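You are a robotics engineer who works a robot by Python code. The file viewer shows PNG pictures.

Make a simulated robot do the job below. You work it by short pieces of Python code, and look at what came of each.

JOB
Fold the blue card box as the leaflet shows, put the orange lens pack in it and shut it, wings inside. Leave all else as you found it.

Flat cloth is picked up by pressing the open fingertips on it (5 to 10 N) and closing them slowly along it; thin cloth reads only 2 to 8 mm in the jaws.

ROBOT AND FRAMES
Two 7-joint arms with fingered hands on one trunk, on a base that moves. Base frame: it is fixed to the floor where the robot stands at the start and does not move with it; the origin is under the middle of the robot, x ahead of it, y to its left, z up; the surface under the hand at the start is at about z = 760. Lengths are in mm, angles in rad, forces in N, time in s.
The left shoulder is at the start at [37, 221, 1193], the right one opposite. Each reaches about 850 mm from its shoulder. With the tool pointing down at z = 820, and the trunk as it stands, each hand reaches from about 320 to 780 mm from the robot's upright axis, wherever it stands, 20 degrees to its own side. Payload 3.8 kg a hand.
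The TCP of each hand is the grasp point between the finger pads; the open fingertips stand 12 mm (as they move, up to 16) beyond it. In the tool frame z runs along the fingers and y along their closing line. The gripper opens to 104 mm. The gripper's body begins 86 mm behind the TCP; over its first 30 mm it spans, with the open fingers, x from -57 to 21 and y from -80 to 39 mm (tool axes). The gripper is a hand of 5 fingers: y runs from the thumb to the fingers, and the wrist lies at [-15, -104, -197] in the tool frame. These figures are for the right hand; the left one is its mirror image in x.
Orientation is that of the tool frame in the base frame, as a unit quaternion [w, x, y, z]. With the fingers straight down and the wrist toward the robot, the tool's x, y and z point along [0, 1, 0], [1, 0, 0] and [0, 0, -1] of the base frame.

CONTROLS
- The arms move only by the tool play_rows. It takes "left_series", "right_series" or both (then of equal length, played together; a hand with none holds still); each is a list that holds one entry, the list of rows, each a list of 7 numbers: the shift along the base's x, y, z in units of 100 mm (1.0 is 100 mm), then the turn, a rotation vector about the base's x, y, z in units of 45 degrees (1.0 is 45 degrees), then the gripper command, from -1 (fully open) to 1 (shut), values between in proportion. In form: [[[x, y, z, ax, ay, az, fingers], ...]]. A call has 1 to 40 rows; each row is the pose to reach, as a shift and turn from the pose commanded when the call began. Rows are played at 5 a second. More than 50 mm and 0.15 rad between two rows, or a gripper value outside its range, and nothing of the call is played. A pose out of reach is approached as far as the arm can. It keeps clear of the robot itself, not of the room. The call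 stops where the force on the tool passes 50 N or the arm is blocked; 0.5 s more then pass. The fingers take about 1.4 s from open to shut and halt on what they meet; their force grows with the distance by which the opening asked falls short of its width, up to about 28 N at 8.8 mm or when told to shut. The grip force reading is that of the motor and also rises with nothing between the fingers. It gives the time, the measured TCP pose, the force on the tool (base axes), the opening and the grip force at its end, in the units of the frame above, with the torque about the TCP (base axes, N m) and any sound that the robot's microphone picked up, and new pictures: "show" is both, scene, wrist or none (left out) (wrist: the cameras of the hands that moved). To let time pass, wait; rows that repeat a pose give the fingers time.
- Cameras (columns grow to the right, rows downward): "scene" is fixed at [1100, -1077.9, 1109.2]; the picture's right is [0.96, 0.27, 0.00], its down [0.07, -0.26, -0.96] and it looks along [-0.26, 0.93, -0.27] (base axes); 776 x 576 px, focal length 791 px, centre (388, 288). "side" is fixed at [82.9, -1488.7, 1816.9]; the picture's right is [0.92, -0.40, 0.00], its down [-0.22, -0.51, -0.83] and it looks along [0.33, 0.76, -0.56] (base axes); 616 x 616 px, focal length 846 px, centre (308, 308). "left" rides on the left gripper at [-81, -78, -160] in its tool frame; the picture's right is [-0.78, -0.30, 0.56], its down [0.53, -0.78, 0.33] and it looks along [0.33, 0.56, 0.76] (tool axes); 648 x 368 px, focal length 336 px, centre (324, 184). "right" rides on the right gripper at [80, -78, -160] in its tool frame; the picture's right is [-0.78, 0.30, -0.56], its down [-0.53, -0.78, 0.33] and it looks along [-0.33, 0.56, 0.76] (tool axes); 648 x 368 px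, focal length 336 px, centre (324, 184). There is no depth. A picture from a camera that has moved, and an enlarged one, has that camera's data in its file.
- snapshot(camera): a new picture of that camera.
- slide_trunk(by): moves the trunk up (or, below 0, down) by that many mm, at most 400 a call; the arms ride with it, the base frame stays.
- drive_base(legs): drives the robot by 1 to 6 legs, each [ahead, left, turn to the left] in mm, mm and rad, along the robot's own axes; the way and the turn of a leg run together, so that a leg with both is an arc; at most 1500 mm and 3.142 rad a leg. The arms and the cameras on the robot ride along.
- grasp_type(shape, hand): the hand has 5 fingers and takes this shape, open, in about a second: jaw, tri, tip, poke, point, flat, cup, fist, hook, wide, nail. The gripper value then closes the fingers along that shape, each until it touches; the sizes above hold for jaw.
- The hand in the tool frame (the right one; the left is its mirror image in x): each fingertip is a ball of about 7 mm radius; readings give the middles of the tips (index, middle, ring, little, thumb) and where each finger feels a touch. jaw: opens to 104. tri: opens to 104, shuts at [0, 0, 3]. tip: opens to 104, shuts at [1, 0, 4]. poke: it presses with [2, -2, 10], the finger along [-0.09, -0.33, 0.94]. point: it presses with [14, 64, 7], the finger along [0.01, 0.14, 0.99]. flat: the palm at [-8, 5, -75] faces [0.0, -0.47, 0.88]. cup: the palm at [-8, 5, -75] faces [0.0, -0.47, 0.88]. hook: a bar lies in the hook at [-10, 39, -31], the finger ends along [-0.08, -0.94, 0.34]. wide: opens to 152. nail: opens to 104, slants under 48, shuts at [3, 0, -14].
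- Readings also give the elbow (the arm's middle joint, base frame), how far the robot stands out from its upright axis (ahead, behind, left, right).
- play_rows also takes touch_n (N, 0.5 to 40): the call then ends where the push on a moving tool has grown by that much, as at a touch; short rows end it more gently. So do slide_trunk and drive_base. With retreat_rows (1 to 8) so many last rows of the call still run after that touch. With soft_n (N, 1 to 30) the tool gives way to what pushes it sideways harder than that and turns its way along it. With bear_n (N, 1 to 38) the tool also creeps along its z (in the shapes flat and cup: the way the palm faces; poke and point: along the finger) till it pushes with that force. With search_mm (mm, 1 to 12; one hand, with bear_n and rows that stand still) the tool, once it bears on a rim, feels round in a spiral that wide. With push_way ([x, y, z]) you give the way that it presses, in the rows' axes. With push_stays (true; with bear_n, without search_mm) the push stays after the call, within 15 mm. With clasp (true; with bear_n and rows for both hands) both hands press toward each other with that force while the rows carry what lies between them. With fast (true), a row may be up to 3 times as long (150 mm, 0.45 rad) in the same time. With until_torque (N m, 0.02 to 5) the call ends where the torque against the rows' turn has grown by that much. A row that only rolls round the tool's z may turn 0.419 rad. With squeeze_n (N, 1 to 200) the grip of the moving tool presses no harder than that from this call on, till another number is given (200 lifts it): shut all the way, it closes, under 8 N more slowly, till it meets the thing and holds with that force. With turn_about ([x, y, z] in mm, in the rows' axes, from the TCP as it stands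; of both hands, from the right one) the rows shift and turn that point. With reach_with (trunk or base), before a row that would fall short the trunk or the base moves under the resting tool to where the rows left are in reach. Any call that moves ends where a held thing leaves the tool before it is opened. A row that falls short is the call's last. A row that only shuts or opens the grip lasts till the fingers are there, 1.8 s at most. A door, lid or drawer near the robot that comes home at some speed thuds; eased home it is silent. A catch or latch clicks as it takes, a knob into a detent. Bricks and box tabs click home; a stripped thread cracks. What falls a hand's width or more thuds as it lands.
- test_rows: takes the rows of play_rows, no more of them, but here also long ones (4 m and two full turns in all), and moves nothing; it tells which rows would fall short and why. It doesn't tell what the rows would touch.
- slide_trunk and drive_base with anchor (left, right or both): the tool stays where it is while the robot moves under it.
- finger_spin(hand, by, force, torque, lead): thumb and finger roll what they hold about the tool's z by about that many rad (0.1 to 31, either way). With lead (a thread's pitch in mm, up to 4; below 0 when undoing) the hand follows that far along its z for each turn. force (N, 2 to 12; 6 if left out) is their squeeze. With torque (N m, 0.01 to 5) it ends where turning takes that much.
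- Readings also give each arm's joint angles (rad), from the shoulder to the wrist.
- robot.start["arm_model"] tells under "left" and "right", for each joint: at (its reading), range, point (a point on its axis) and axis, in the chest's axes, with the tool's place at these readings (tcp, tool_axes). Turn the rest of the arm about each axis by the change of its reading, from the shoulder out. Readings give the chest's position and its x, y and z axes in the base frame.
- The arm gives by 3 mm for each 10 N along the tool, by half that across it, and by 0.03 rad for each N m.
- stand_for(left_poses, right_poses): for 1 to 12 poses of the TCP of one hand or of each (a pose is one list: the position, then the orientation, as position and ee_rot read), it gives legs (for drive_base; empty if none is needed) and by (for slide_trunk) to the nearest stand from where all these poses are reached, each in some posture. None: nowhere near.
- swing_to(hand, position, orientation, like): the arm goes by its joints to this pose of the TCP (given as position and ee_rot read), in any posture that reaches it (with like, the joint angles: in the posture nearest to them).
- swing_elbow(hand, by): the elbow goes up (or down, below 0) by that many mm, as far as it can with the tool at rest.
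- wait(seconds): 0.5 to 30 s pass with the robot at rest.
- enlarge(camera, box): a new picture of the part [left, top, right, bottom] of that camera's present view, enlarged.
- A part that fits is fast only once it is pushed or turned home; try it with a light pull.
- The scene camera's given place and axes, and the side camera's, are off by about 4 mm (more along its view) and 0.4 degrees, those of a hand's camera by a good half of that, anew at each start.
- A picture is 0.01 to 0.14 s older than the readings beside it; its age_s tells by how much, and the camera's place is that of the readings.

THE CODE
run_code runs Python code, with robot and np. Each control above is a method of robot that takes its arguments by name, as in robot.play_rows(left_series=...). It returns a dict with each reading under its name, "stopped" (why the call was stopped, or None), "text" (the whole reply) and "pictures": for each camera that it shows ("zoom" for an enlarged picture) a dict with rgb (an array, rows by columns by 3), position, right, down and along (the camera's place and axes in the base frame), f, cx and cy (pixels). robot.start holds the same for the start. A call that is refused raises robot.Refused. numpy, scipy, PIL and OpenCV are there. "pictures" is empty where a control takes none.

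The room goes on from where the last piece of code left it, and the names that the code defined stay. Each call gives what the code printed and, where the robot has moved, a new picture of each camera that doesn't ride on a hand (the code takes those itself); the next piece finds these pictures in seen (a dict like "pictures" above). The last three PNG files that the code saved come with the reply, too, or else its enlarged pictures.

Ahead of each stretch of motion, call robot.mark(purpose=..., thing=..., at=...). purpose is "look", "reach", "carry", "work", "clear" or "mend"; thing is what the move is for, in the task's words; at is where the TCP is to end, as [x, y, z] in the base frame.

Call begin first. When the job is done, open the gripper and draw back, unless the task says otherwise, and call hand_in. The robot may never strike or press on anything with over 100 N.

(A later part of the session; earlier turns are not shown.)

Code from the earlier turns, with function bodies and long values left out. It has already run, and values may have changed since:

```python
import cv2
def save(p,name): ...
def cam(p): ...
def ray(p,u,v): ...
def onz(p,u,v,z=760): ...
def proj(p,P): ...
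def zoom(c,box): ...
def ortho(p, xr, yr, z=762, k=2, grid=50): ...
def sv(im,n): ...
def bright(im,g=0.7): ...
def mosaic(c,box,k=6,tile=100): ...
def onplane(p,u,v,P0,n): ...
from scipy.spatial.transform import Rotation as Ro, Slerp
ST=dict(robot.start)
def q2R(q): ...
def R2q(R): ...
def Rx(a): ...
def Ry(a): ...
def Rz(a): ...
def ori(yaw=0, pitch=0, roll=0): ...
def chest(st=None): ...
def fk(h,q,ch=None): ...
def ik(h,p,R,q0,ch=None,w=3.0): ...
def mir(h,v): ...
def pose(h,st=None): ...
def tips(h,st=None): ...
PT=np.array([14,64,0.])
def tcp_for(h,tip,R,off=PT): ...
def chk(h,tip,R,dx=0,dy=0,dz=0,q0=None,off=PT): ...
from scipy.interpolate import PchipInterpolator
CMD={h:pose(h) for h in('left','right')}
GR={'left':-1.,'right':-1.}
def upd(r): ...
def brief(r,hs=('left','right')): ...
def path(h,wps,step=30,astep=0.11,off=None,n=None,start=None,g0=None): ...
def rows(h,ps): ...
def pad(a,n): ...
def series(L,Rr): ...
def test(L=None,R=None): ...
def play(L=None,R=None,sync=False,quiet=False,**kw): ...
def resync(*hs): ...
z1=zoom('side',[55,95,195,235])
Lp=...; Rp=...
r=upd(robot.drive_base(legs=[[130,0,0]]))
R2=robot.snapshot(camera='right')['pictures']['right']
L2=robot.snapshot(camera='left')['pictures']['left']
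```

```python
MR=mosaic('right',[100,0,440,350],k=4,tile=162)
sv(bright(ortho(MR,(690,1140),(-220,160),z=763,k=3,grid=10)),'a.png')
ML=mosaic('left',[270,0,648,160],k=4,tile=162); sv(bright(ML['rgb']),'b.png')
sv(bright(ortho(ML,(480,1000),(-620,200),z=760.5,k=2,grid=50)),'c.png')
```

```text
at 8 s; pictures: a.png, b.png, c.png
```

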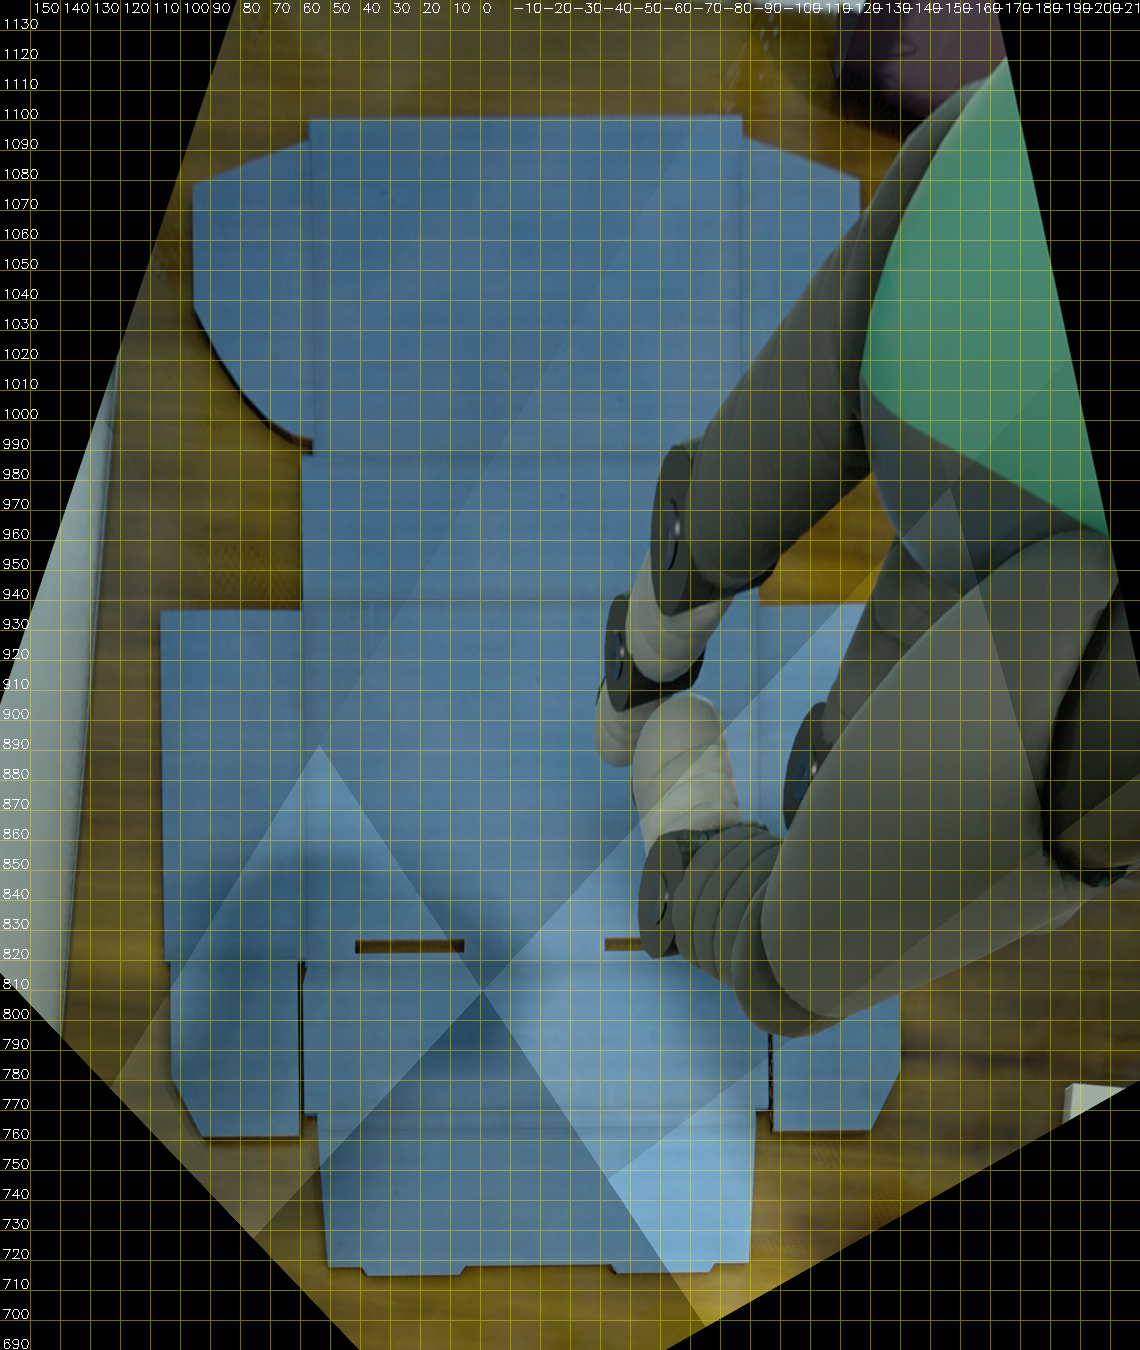

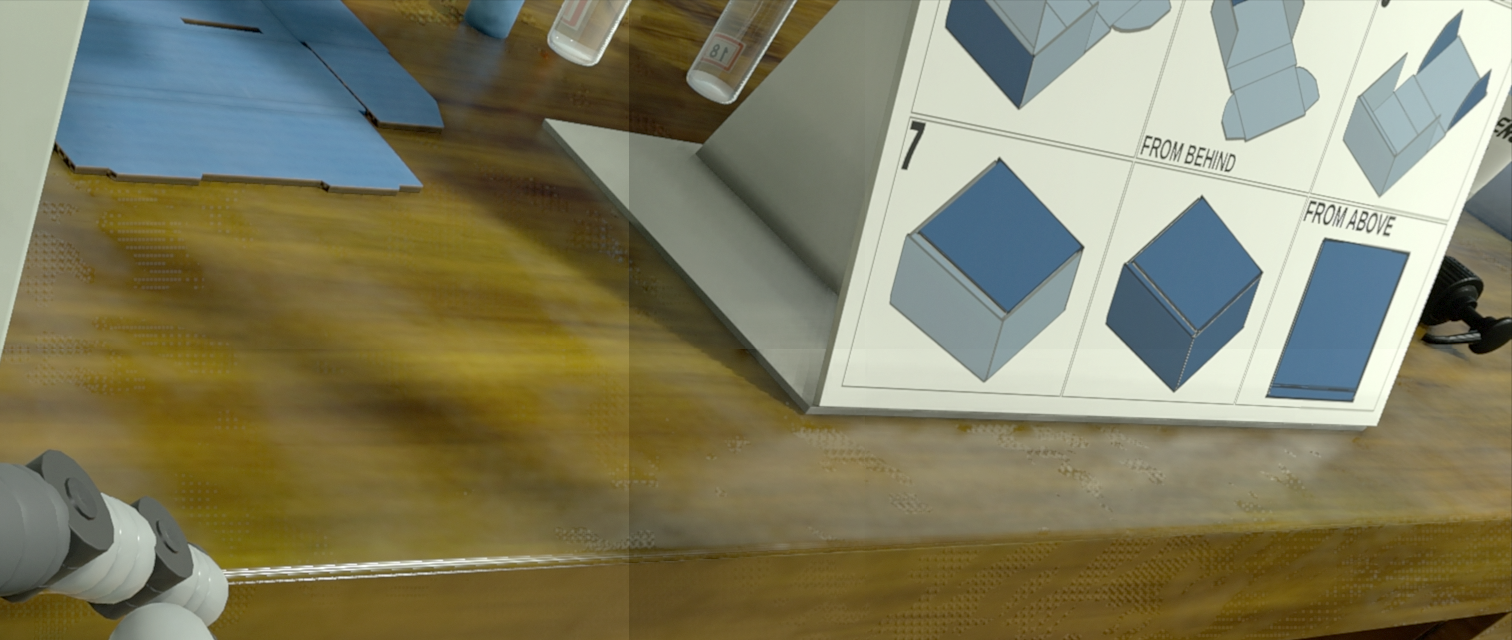

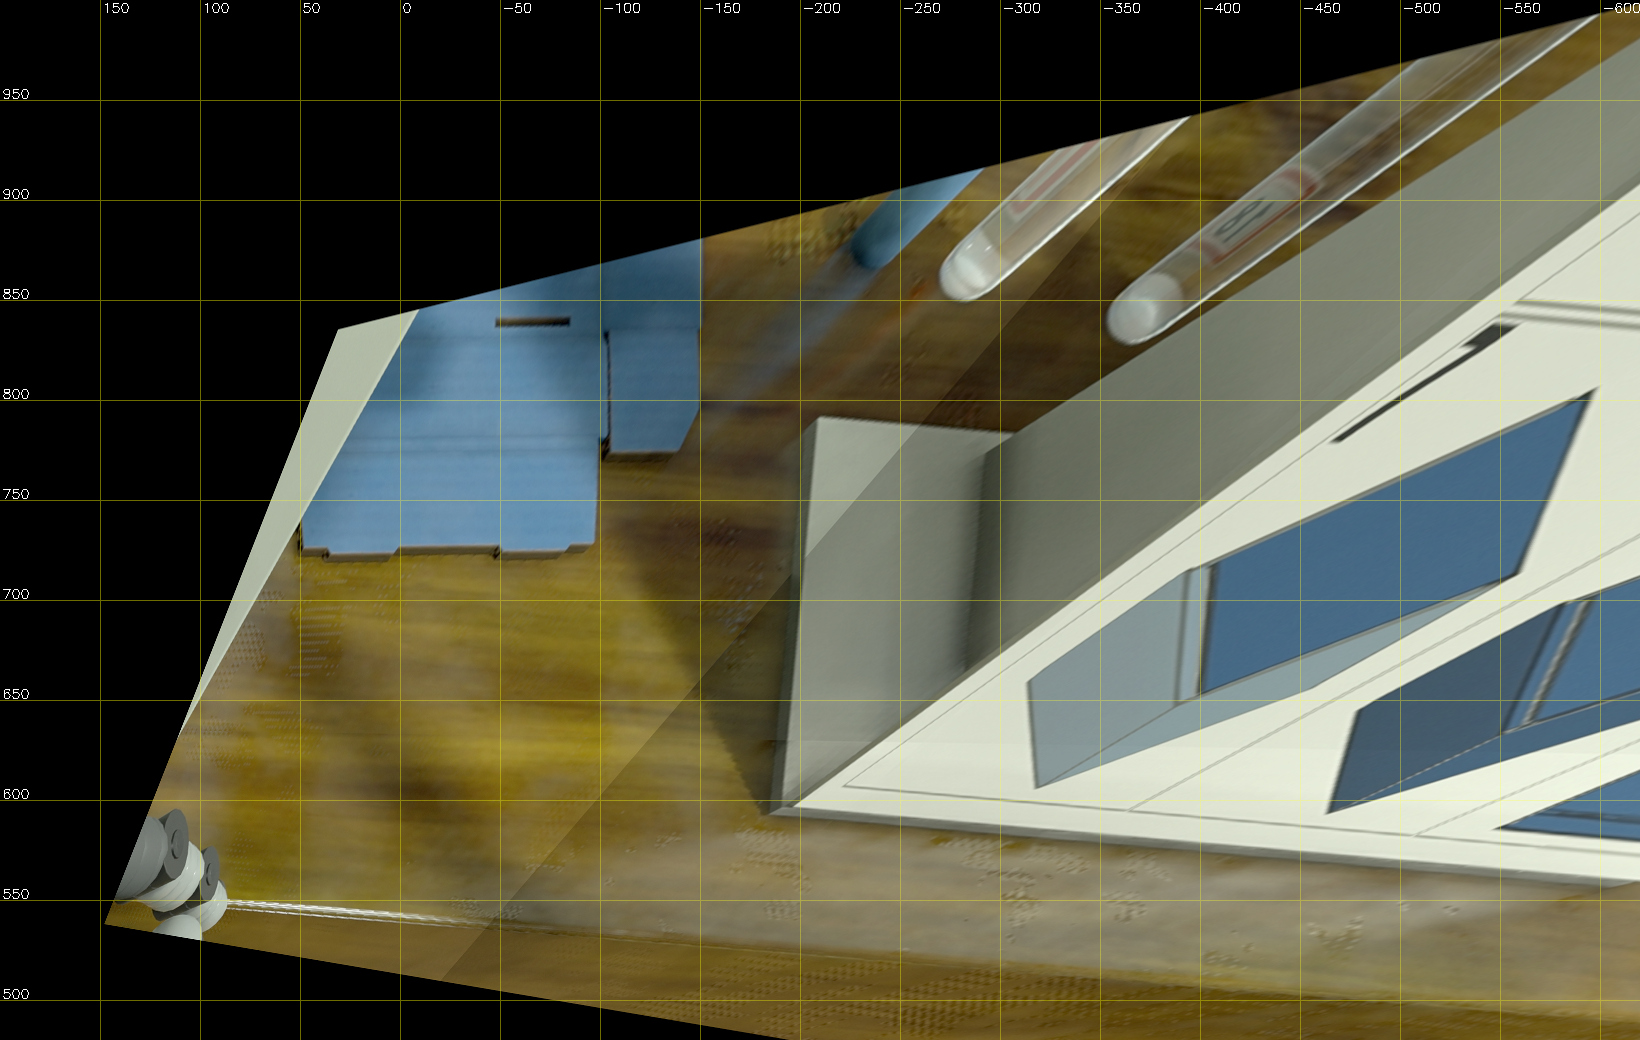

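```python
robot.mark(purpose='reach',thing='blue card box',at=[815,-48,768])
Rh=ori(8,0,0)
Rp=path('right',[([858,-24,812],ori(9,2,0)),([876,-24,779],Rh)],off=PT,step=25)
test(R=Rp)
r=play(R=Rp)
Rp=path('right',[([876,-24,762],Rh)],off=PT,step=3)
r=play(R=Rp,touch_n=3)
print(r['text'])
save(robot.snapshot(camera='right')['pictures']['right'],'r.png')
```

```text
every row is in reach
right fingertips at the last pose, as now bent (base frame): [[874.0, -23.0, 779.0], [809.0, -57.0, 837.0], [808.0, -72.0, 842.0], [809.0, -84.0, 846.0], [842.0, -24.0, 806.0]]
t 9.8 stopped: None
  left tcp [430.7, 161.9, 803.4] F [0.1, 0.1, 0.6] T [0.01, 0.01, -0.03] w 0.0 gf 0.0 elb [34.3, 296.0, 942.7] idx [490.6 143.4 814.7] th [463.3 167.6 833.5]
  right tcp [814.3, -46.0, 779.6] F [0.6, -0.5, 1.1] T [-0.02, 0.02, 0.0] w 0.0 gf 0.0 elb [411.6, -194.3, 1033.2] idx [874.6 -23.4 779.9] th [843.  -23.2 806.3]
  | right joints allow a turn about the tool's z of: [0.524, -0.524]
  ! right off by [-0.4  1.8  6.1]
t 11.6 stopped: stopped in row 6 (right hand): the force on the tool changed by as much as was asked; the commanded pose now lies on the row's line, as far along as the tool got
  left tcp [430.6, 161.8, 803.4] F [0.4, -0.9, 0.2] T [-0.04, -0.02, 0.01] w 0.0 gf 0.1 elb [34.3, 296.0, 942.7] idx [490.5 143.4 814.8] th [463.2 167.5 833.5]
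  right tcp [814.2, -45.0, 768.1] F [-0.1, 0.4, 2.5] T [0.06, -0.13, 0.0] w 96.1 gf 0.1 elb [412.4, -192.0, 1036.0] idx [874.5 -22.4 769. ] th [842.7 -22.3 795.1]
  | right_touch: [[14.0, 62.4, 5.0], -, -, -, -]
  | right joints allow a turn about the tool's z of: [0.524, -0.349]
  | stopped in row 6 (right hand): the force on the tool changed by as much as was asked; the commanded pose now lies on the row's line, as far along as the tool got
time: 11.6
left_position: [430.6, 161.8, 803.4]
left_ee_rot: [0.3, 0.677, 0.572, -0.352]
left_force: [0.4, -0.9, 0.2]
left_torque: [-0.04, -0.02, 0.01]
left_gripper_width: 0.0
left_grip_force: 0.1
left_shape: point
left_fingertips: [[-13.9, 62.2, 0.4], [10.1, -6.8, -57.6], [25.4, -9.9, -62.9], [37.2, -10.1, -67.0], [-18.3, 31.3, -26.2]]
left_joint angles: [-0.487, 0.232, 0.276, 2.068, 1.407, -1.157, -0.211]
left_elbow: [34.3, 296.0, 942.7]
right_position: [814.2, -45.0, 768.1]
right_ee_rot: [0.001, 0.655, 0.756, 0.003]
right_force: [-0.1, 0.4, 2.5]
right_torque: [0.06, -0.13, 0.0]
right_gripper_width: 96.1
right_grip_force: 0.1
right_shape: point
right_fingertips: [[13.8, 62.9, -0.5], [-9.6, -6.8, -57.4], [-25.1, -9.0, -62.2], [-36.6, -11.2, -66.1], [18.5, 31.6, -26.8]]
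right_touch: [[14.0, 62.4, 5.0], -, -, -, -]
right_joint angles: [1.025, -0.024, -0.737, 0.607, 0.33, -0.806, 0.389]
right_elbow: [412.4, -192.0, 1036.0]
right joints allow a turn about the tool's z of: [0.524, -0.349]
trunk travel left (down, up): [-269.0, 188.0]
robot x, y, heading: [128.6, 3.5, 0.007]
stands out: [756.0, 346.0, 408.0, 290.0]
chest position: [125.9, -0.7, 1197.1]
chest axes: [[0.9956, 0.0039, -0.0936], [-0.0039, 1.0, -0.0001], [0.0936, 0.0005, 0.9956]]
stopped in row 6 (right hand): the force on the tool changed by as much as was asked; the commanded pose now lies on the row's line, as far along as the tool got
at 12 s; pictures: scene, side, r.png
```

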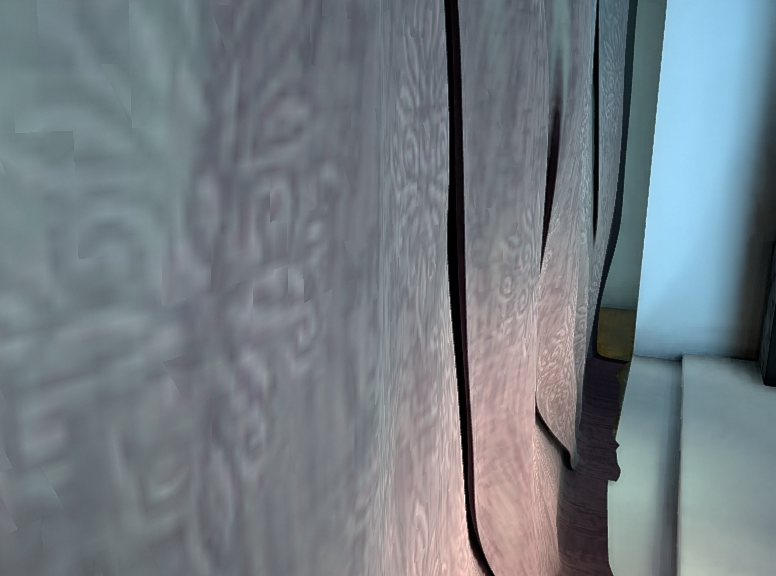

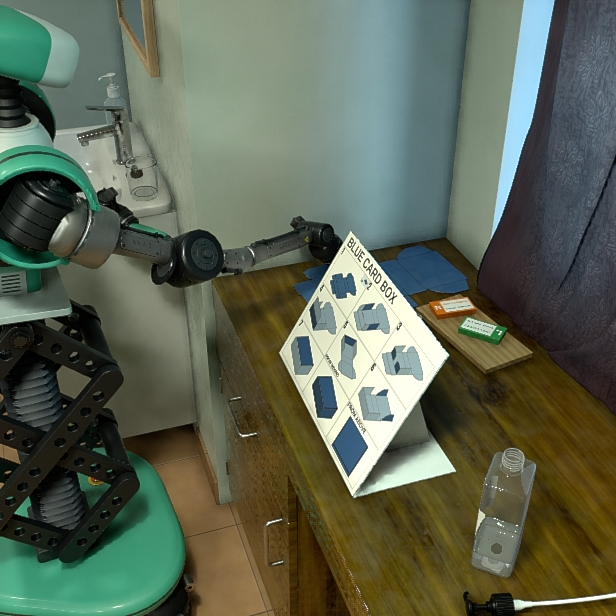

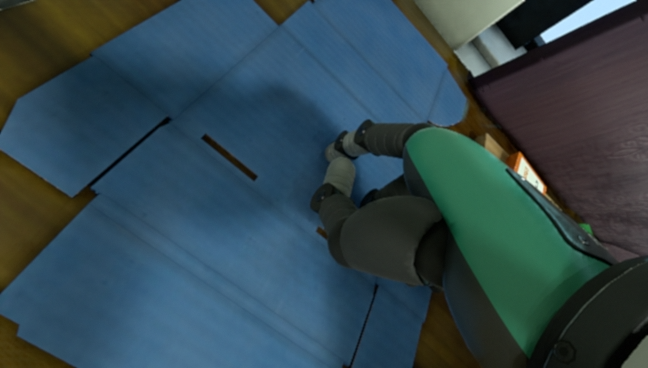

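```python
robot.mark(purpose='carry',thing='blue card box',at=[510,-45,768])
p,R_=CMD['right']
d=[0,0,4,12,24,40,60,80,100,120,140]
Rp=[(p+[-a,0,0],R_,-1) for a in d]
r=play(R=Rp,bear_n=5,push_way=[0,0,-1])
Rr=robot.snapshot(camera='right')['pictures']['right'];save(Rr,'r.png')
sv(bright(ortho(Rr,(520,1000),(-200,160),z=763,k=2.5,grid=20)),'a.png')
```

```text
! right off by [ 0.9 -2.8 -1.8]
t 14.4 stopped: None
  left tcp [430.4, 161.8, 803.6] F [0.1, 0.0, -0.5] T [0.02, -0.01, 0.01] w 0.0 gf 0.1 elb [34.3, 296.0, 942.7] idx [490.3 143.4 815. ] th [463.  167.5 833.7]
  right tcp [675.1, -47.8, 766.3] F [2.1, 0.0, 6.0] T [0.13, -0.36, -0.06] w 0.0 gf 0.1 elb [315.2, -284.8, 949.9] idx [735.4 -25.4 768.1] th [703.3 -25.2 793.8]
  | right_touch: [[15.0, 64.8, 4.7], -, -, -, -]
  | right joints allow a turn about the tool's z of: [1.745, -1.92]
at 14 s; pictures: scene, side, r.png, a.png
```

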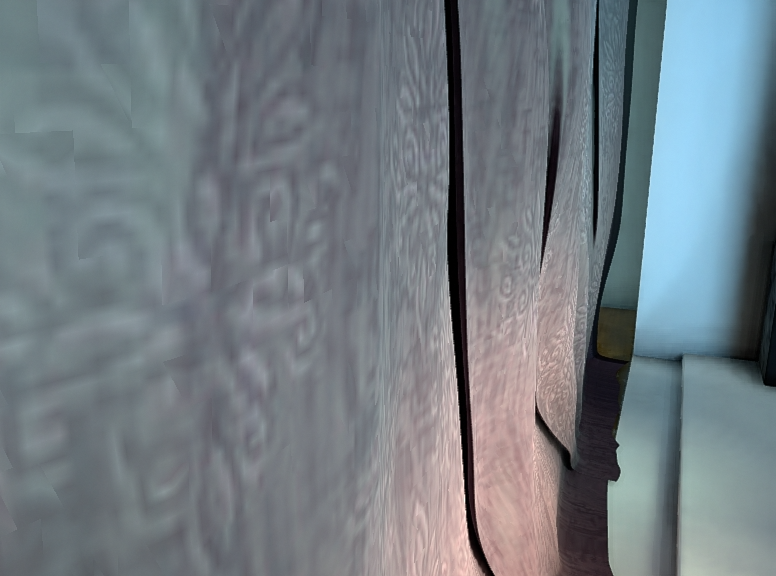

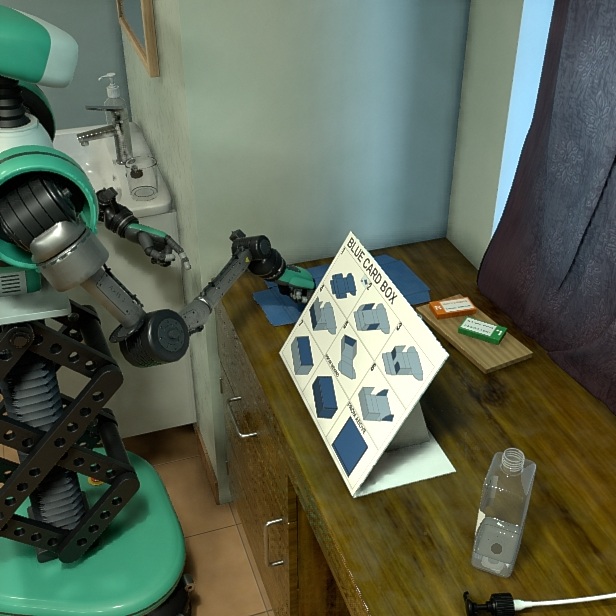

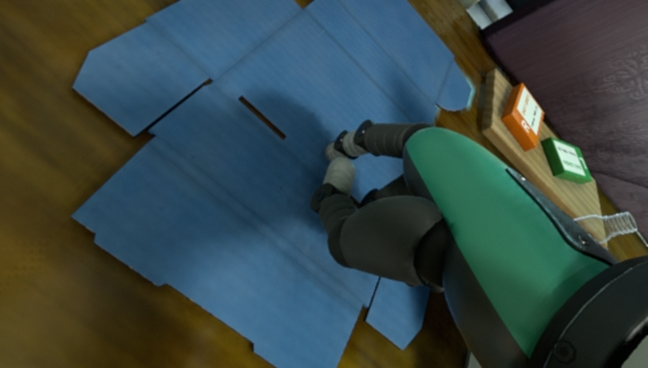

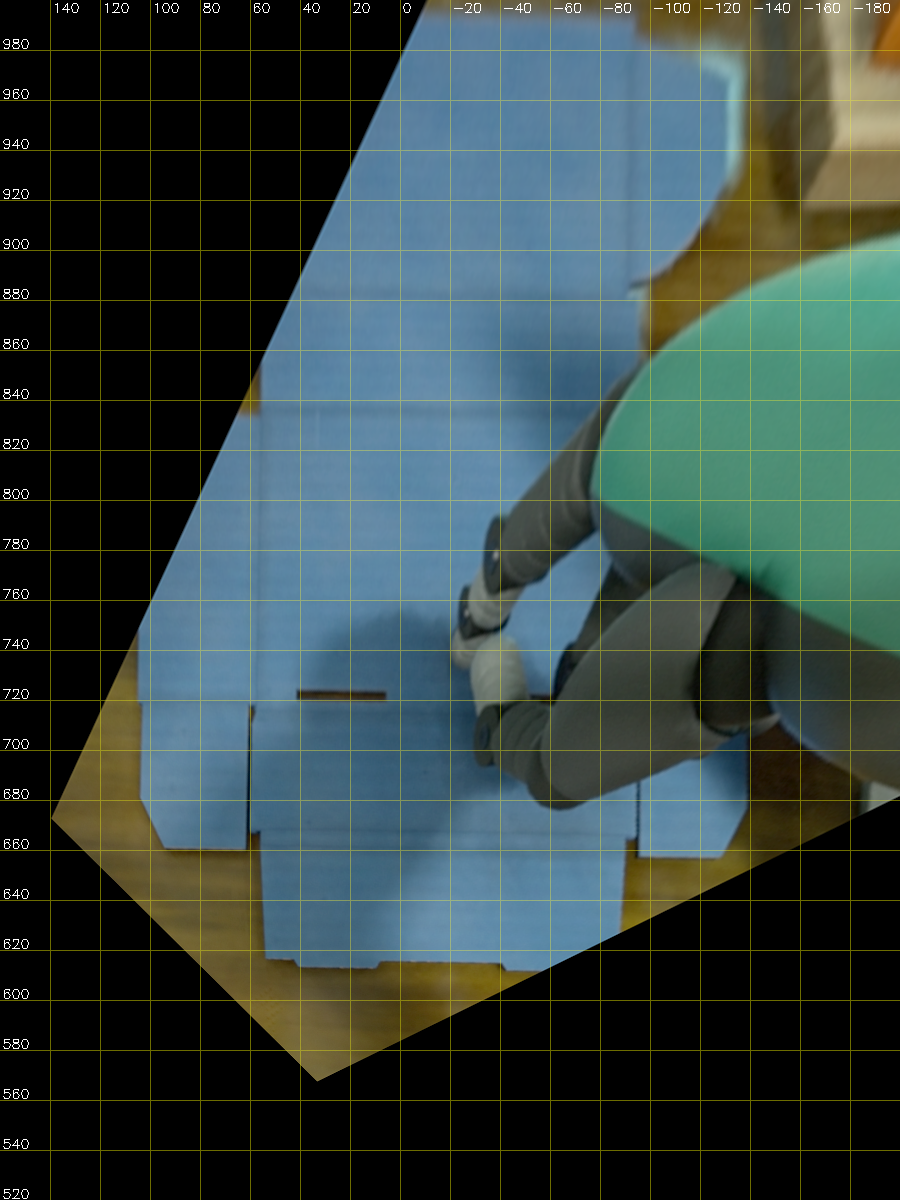

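```python
robot.mark(purpose='mend',thing='blue card box',at=[728,-48,768])
Rp=path('right',[([738,-25,777],Rh),([765,-25,781],Rh),([786,-26,777],Rh),([789,-26,768],Rh)],off=PT,step=12)
r=play(R=Rp)
robot.mark(purpose='carry',thing='blue card box',at=[524,-48,766])
p,R_=CMD['right']
d=[0,0,0,0,3,9]+list(np.arange(18,111,11.5))
Rp=[(p+[-a,0,0],R_,-1) for a in d]
r=play(R=Rp,bear_n=8,push_way=[0,0,-1])
Rr=robot.snapshot(camera='right')['pictures']['right'];save(Rr,'r.png')
sv(bright(ortho(Rr,(440,920),(-200,160),z=763,k=2.5,grid=20)),'a.png')
```

```text
t 16.0 stopped: None
  left tcp [429.8, 161.4, 805.5] F [0.2, -0.3, 0.6] T [-0.02, -0.02, -0.01] w 0.0 gf 0.1 elb [34.3, 296.0, 942.7] idx [489.7 143.  816.9] th [462.4 167.1 835.6]
  right tcp [725.1, -47.6, 769.0] F [-1.6, -0.2, 5.3] T [0.1, -0.28, -0.03] w 96.2 gf 0.0 elb [351.1, -255.1, 970.1] idx [785.4 -25.  768.7] th [754.  -24.7 795.4]
  | right_touch: [[15.3, 66.1, 4.8], -, -, -, -]
  | right joints allow a turn about the tool's z of: [1.222, -1.222]
t 19.5 stopped: None
  left tcp [430.2, 161.5, 805.3] F [-0.6, 0.5, 0.8] T [0.02, 0.03, -0.01] w 0.0 gf 0.1 elb [34.3, 296.0, 942.7] idx [490.1 143.1 816.7] th [462.8 167.2 835.4]
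  right tcp [618.7, -47.0, 766.6] F [3.6, 0.2, 10.6] T [0.25, -0.68, -0.06] w 96.2 gf 0.1 elb [275.9, -301.1, 934.0] idx [678.1 -25.1 767. ] th [647.2 -24.6 793.8]
  | right_touch: [[14.9, 65.8, 5.6], -, -, -, -]
  | right joints allow a turn about the tool's z of: [1.571, -2.618]
at 20 s; pictures: scene, side, r.png, a.png
```

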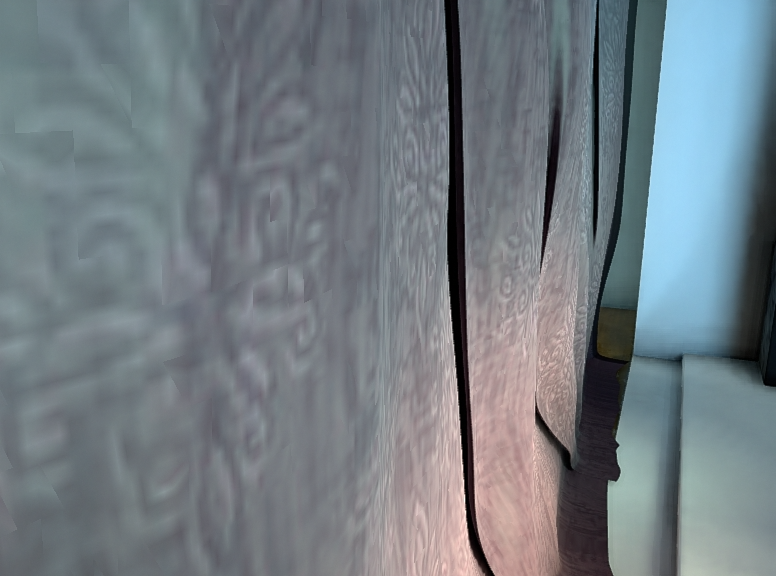

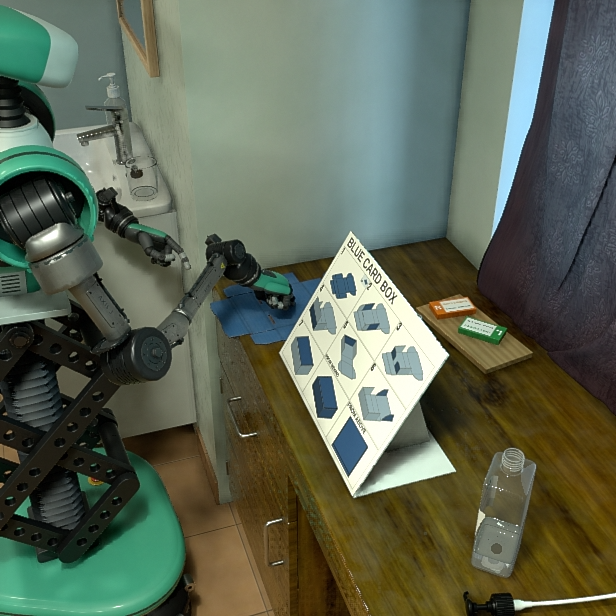

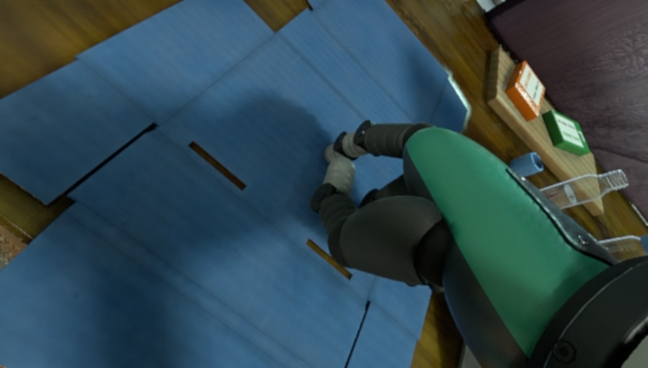

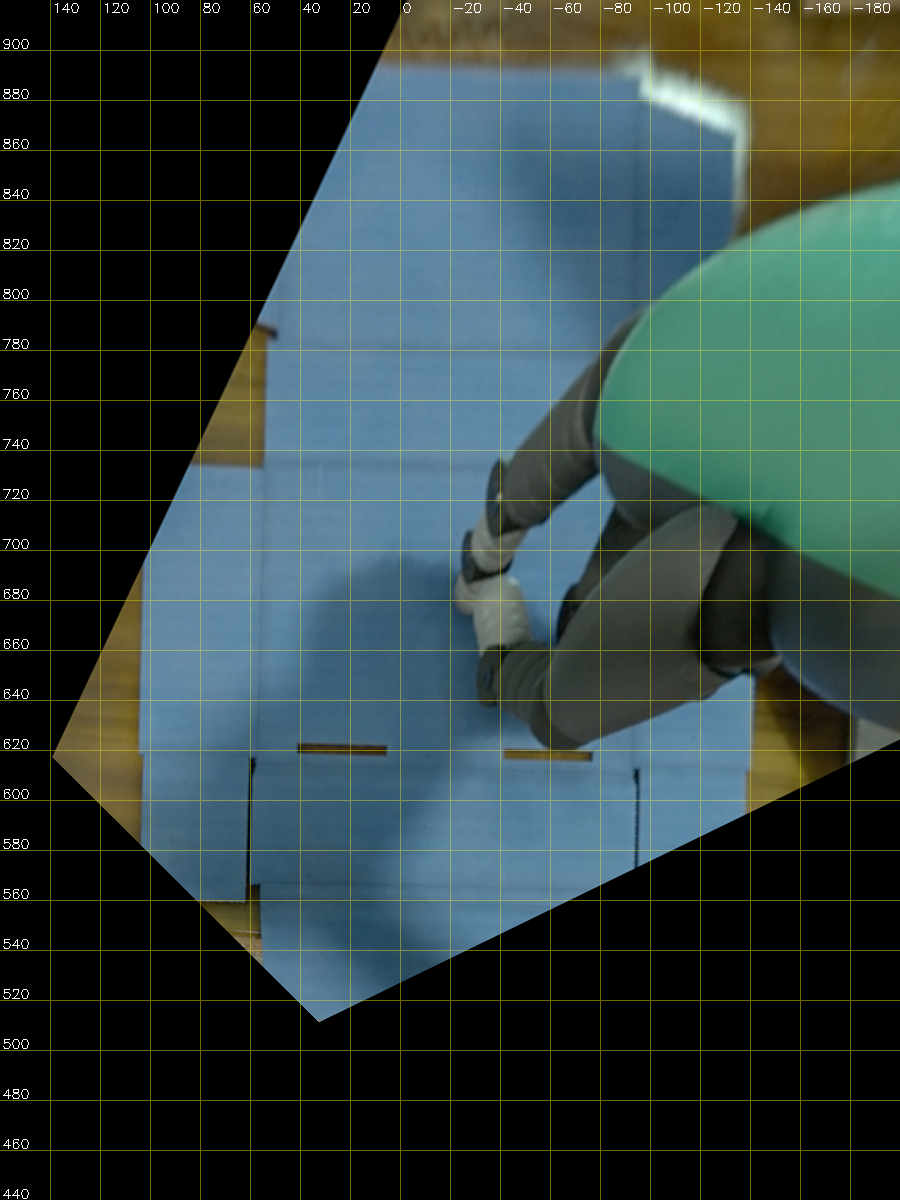

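```python
robot.mark(purpose='carry',thing='blue card box',at=[518,-47,766])
p,R_=CMD['right']
d=[0,4]+list(np.linspace(13,96,8))+[101,102,102]
Rp=[(p+[-a,0,0],R_,-1) for a in d]
r=play(R=Rp,bear_n=9,push_way=[0,0,-1],push_stays=True)
MR=mosaic('right',[0,0,480,368],k=3,tile=216)
sv(bright(ortho(MR,(440,720),(-170,150),z=763,k=4,grid=10)),'a.png')
Ll=robot.snapshot(camera='left')['pictures']['left'];save(Ll,'l.png')
sv(bright(zoom('side',[130,210,330,410])['rgb']),'b.png')
```

```text
t 22.3 stopped: None
  left tcp [431.4, 161.6, 803.6] F [0.0, -0.3, 0.4] T [0.02, 0.01, -0.01] w 0.0 gf 0.1 elb [34.3, 296.0, 942.7] idx [491.3 143.2 815. ] th [464.  167.3 833.7]
  right tcp [516.9, -46.6, 768.0] F [3.7, 0.0, 9.5] T [0.23, -0.61, -0.08] w 0.0 gf 0.0 elb [207.3, -329.3, 924.9] idx [577.7 -24.8 767.7] th [545.6 -24.1 795. ]
  | right_still pressing with: 9
  | right_touch: [[14.9, 66.1, 4.7], -, -, -, -]
  | right joints allow a turn about the tool's z of: [1.396, -4.189]
at 22 s; pictures: scene, side, a.png, l.png, b.png
```

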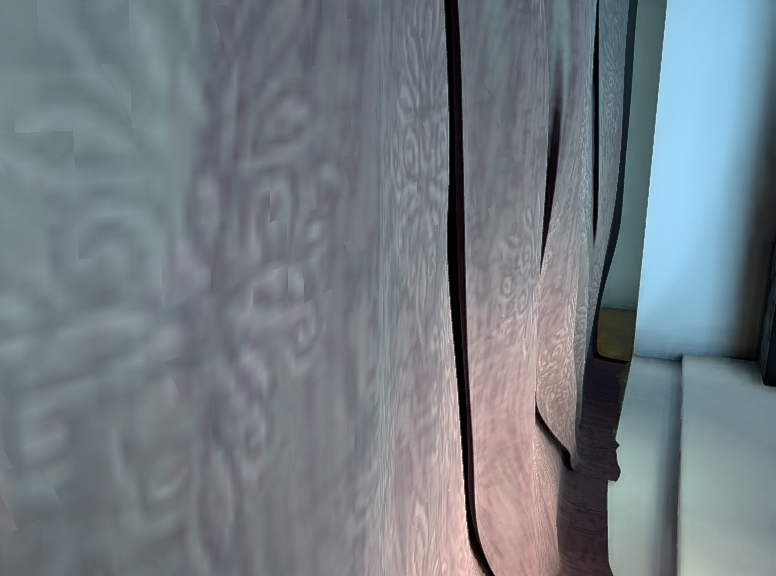

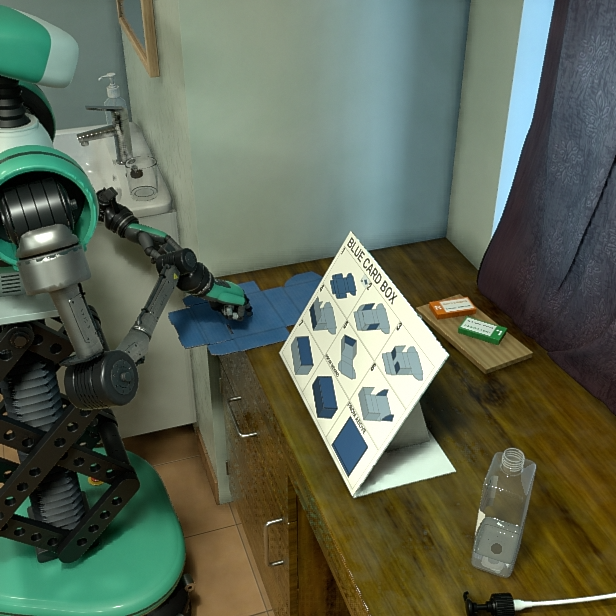

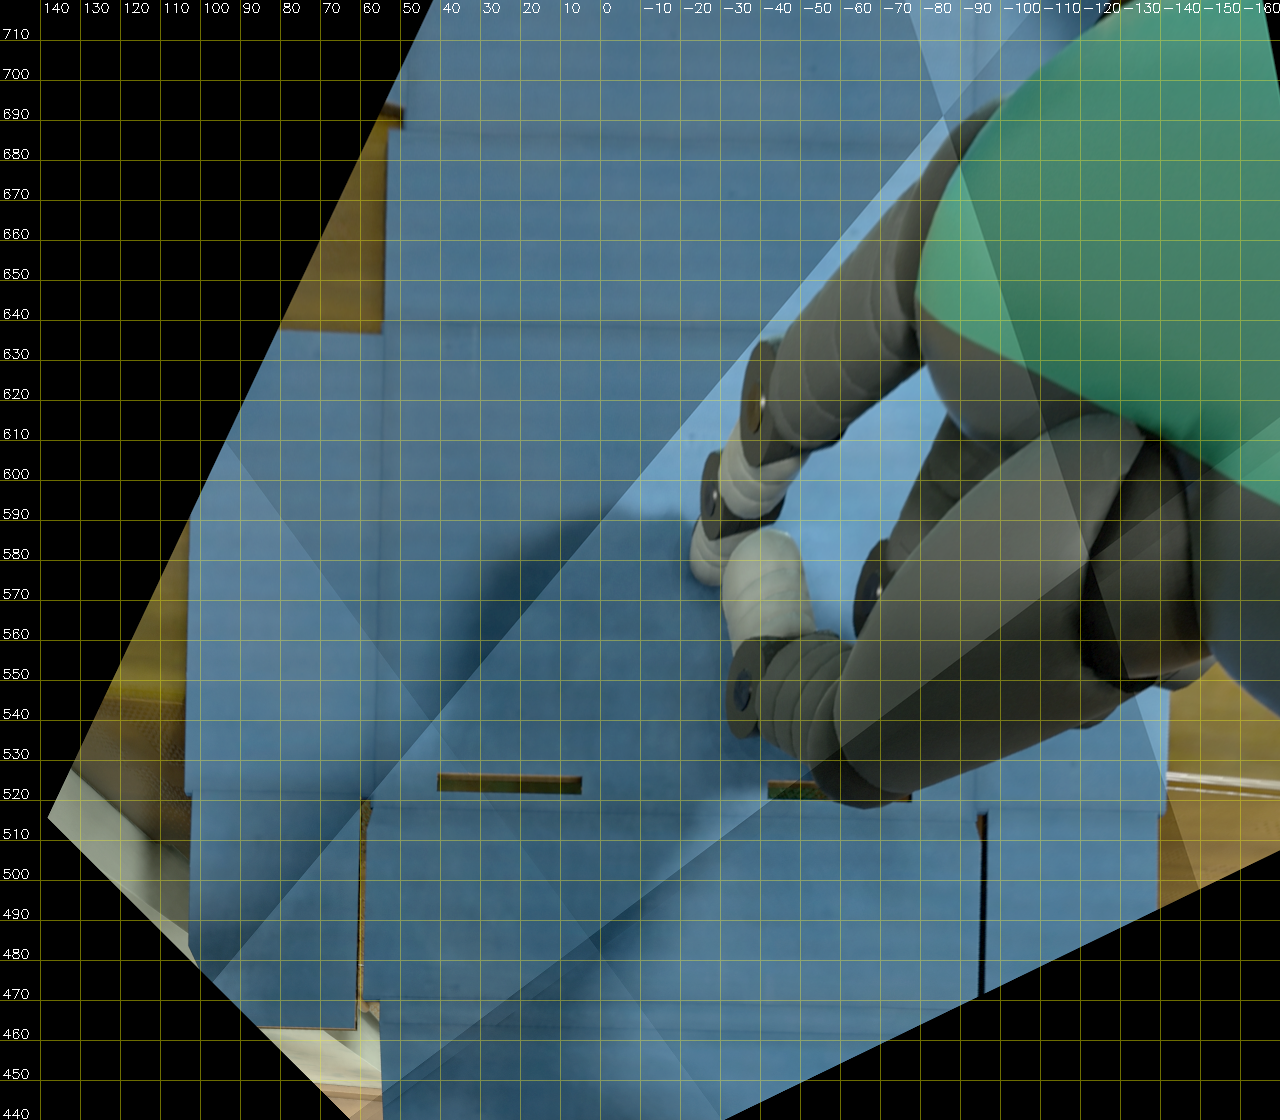

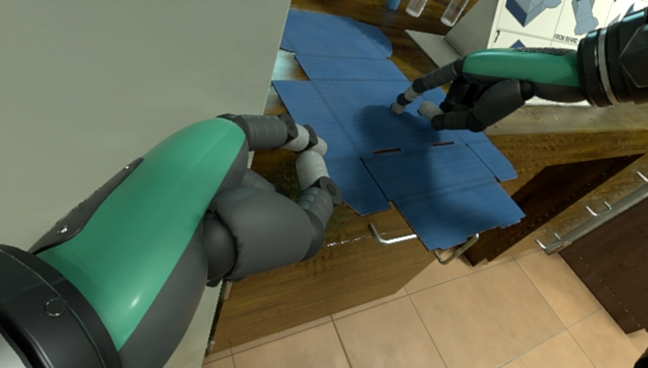

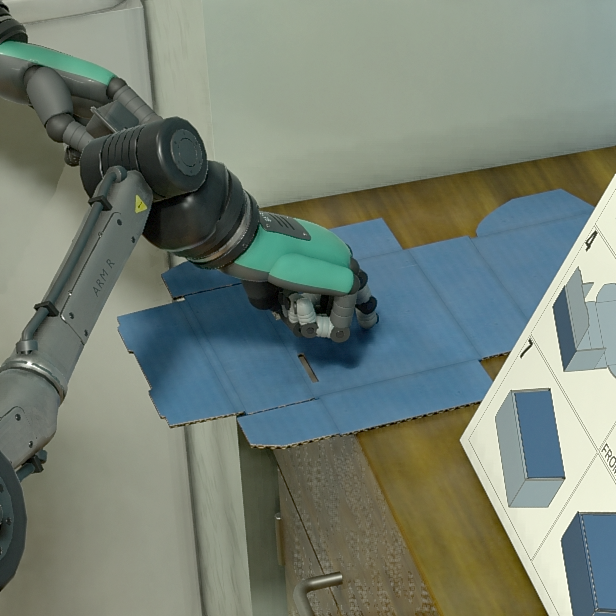

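```python
p,R_=CMD['right']
Rp=[(p+[-a,0,0],R_,-1) for a in [4,9,13,11.5]]
r=play(R=Rp,bear_n=10,push_way=[0,0,-1],push_stays=True)
# ---- box model
BX=dict(x=507.,y=-18.5,yaw=-1.3,z=762.,sl=0,sr=0,el=0,er=0,f=0,s=0,i=0,b=0,l=0,wl=0,wr=0)
def hinge(p,a,ang):
    T=np.eye(4);Rm=Ro.from_rotvec(np.radians(ang)*np.array(a,float)).as_matrix();T[:3,:3]=Rm;T[:3,3]=np.array(p)-Rm@np.array(p);return T
def boxT(B):
    T=np.eye(4);T[:3,:3]=Rz(B['yaw']);T[:3,3]=[B['x'],B['y'],B['z']];return T
HW=76.;HS=47.
def panels(B):
    T=boxT(B);out={}
    def add(n,Tn,pts): out[n]=(np.array([[u,v,0,1] for u,v in pts])@Tn.T)[:,:3]
    add('base',T,[(0,HW),(120,HW),(120,-HW),(0,-HW)])
    for s,k in((1,'l'),(-1,'r')):
        Ts=T@hinge([0,s*HW,0],[s,0,0],B['s'+k]); add('s'+k,Ts,[(1,s*HW),(118.5,s*HW),(118.5,s*123),(1,s*123)])
        Te=Ts@hinge([1.5,0,0],[0,1,0],B['e'+k]); add('e'+k,Te,[(1.5,s*78.5),(1.5,s*121.3),(-38,s*121.3),(-57.5,s*111),(-57.5,s*78.5)])
        add('slot'+k,T,[(3.5,s*23.5),(8,s*23.5),(8,s*59.5),(3.5,s*59.5)])
    Tf=T@hinge([0,0,0],[0,1,0],B['f']);add('f',Tf,[(0,77.5),(-48.5,77.5),(-48.5,-77.5),(0,-77.5)])
    Ts=Tf@hinge([-48.5,0,0],[0,1,0],B['s']);add('s',Ts,[(-48.5,73),(-55.5,73),(-55.5,-73),(-48.5,-73)])
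    Ti=Ts@hinge([-55.5,0,0],[0,1,0],B['i']);add('i',Ti,[(-55.5,73),(-101,70.5),(-101,58.5),(-104,57),(-104,26),(-101,24.5),(-101,-24.5),(-104,-26),(-104,-57),(-101,-58.5),(-101,-70.5),(-55.5,-73)])
    Tb=T@hinge([120,0,0],[0,-1,0],B['b']);add('b',Tb,[(120,76),(169,76),(169,-76),(120,-76)])
    Tl=Tb@hinge([169,0,0],[0,-1,0],B['l']);add('l',Tl,[(169,72),(282,72),(282,-72),(169,-72)])
    for s,k in((1,'l'),(-1,'r')):
        Tw=Tl@hinge([0,s*71.5,0],[s,0,0],B['w'+k]);add('w'+k,Tw,[(174,s*71.5),(176,s*79),(183,s*87),(197,s*99),(218,s*111),(260,s*111),(275,s*71.5)])
    return out
def overlay(p,B,g=0.7,only=None,col=(255,60,0)):
    im=bright(p['rgb'],g).copy()
    for n,P in panels(B).items():
        if only and n not in only: continue
        if ((P-np.array(p['position']))@np.array(p['along'])).min()<10: continue
        cv2.polylines(im,[np.round(proj(p,P)*8).astype(np.int32)],True,col,1,cv2.LINE_AA,3)
    return im
def bw(u,v,z,B=None):
    B=B or BX; return (boxT(B)@[u,v,z,1])[:3]
def big(c,k=2):
    W,H=(648,368) if c!='side' else (616,616)
    return mosaic(c,[0,0,W,H],k=k,tile=int(W/k))
robot.mark(purpose='reach',thing='left side wall of the blue card box',at=[458,112,733])
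RL=ori(-3,0,-55)
Lp=path('left',[(bw(0,158,8),ori(-6,0,-55)),(bw(8,145,-17),RL),(bw(13,121,-18),RL)],off=PT,step=18)
test(L=Lp)
r=play(L=Lp)
sv(overlay(big('left'),BX),'l.png');sv(overlay(big('right'),BX),'r.png')
```

```text
t 23.4 stopped: None
  left tcp [431.4, 161.7, 803.6] F [-0.7, 0.0, -0.5] T [0.03, 0.01, -0.03] w 0.0 gf 0.1 elb [34.3, 296.0, 942.7] idx [491.3 143.3 815. ] th [464.  167.4 833.7]
  right tcp [504.9, -47.1, 766.4] F [2.4, 0.1, 10.9] T [0.21, -0.63, -0.05] w 0.0 gf 0.1 elb [200.4, -332.8, 924.2] idx [565.7 -25.3 766.2] th [533.5 -24.5 793.4]
  | right_still pressing with: 10
  | right_touch: [[15.1, 67.3, 4.5], -, -, -, -]
  | right joints allow a turn about the tool's z of: [1.396, -4.189]
every row is in reach
left fingertips at the last pose, as now bent (base frame): [[521.0, 101.0, 745.0], [454.0, 166.0, 758.0], [452.0, 179.0, 749.0], [453.0, 189.0, 741.0], [490.0, 123.0, 763.0]]
t 25.0 stopped: None
  left tcp [459.3, 114.0, 733.8] F [0.7, -0.6, 1.0] T [0.01, 0.0, -0.01] w 0.0 gf 0.0 elb [49.7, 285.2, 930.2] idx [521.  102.5 745.1] th [491.1 123.4 763.8]
  right tcp [504.7, -46.7, 768.1] F [2.3, 0.7, 10.3] T [0.25, -0.71, -0.04] w 95.6 gf 0.0 elb [201.0, -334.3, 924.4] idx [564.2 -24.2 768.3] th [533.2 -24.1 795.2]
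  | right_still pressing with: 10
  | right_touch: [[14.5, 67.1, 5.4], -, -, -, -]
  | left joints allow a turn about the tool's z of: [2.793, -1.571]
at 25 s; pictures: scene, side, l.png, r.png
```

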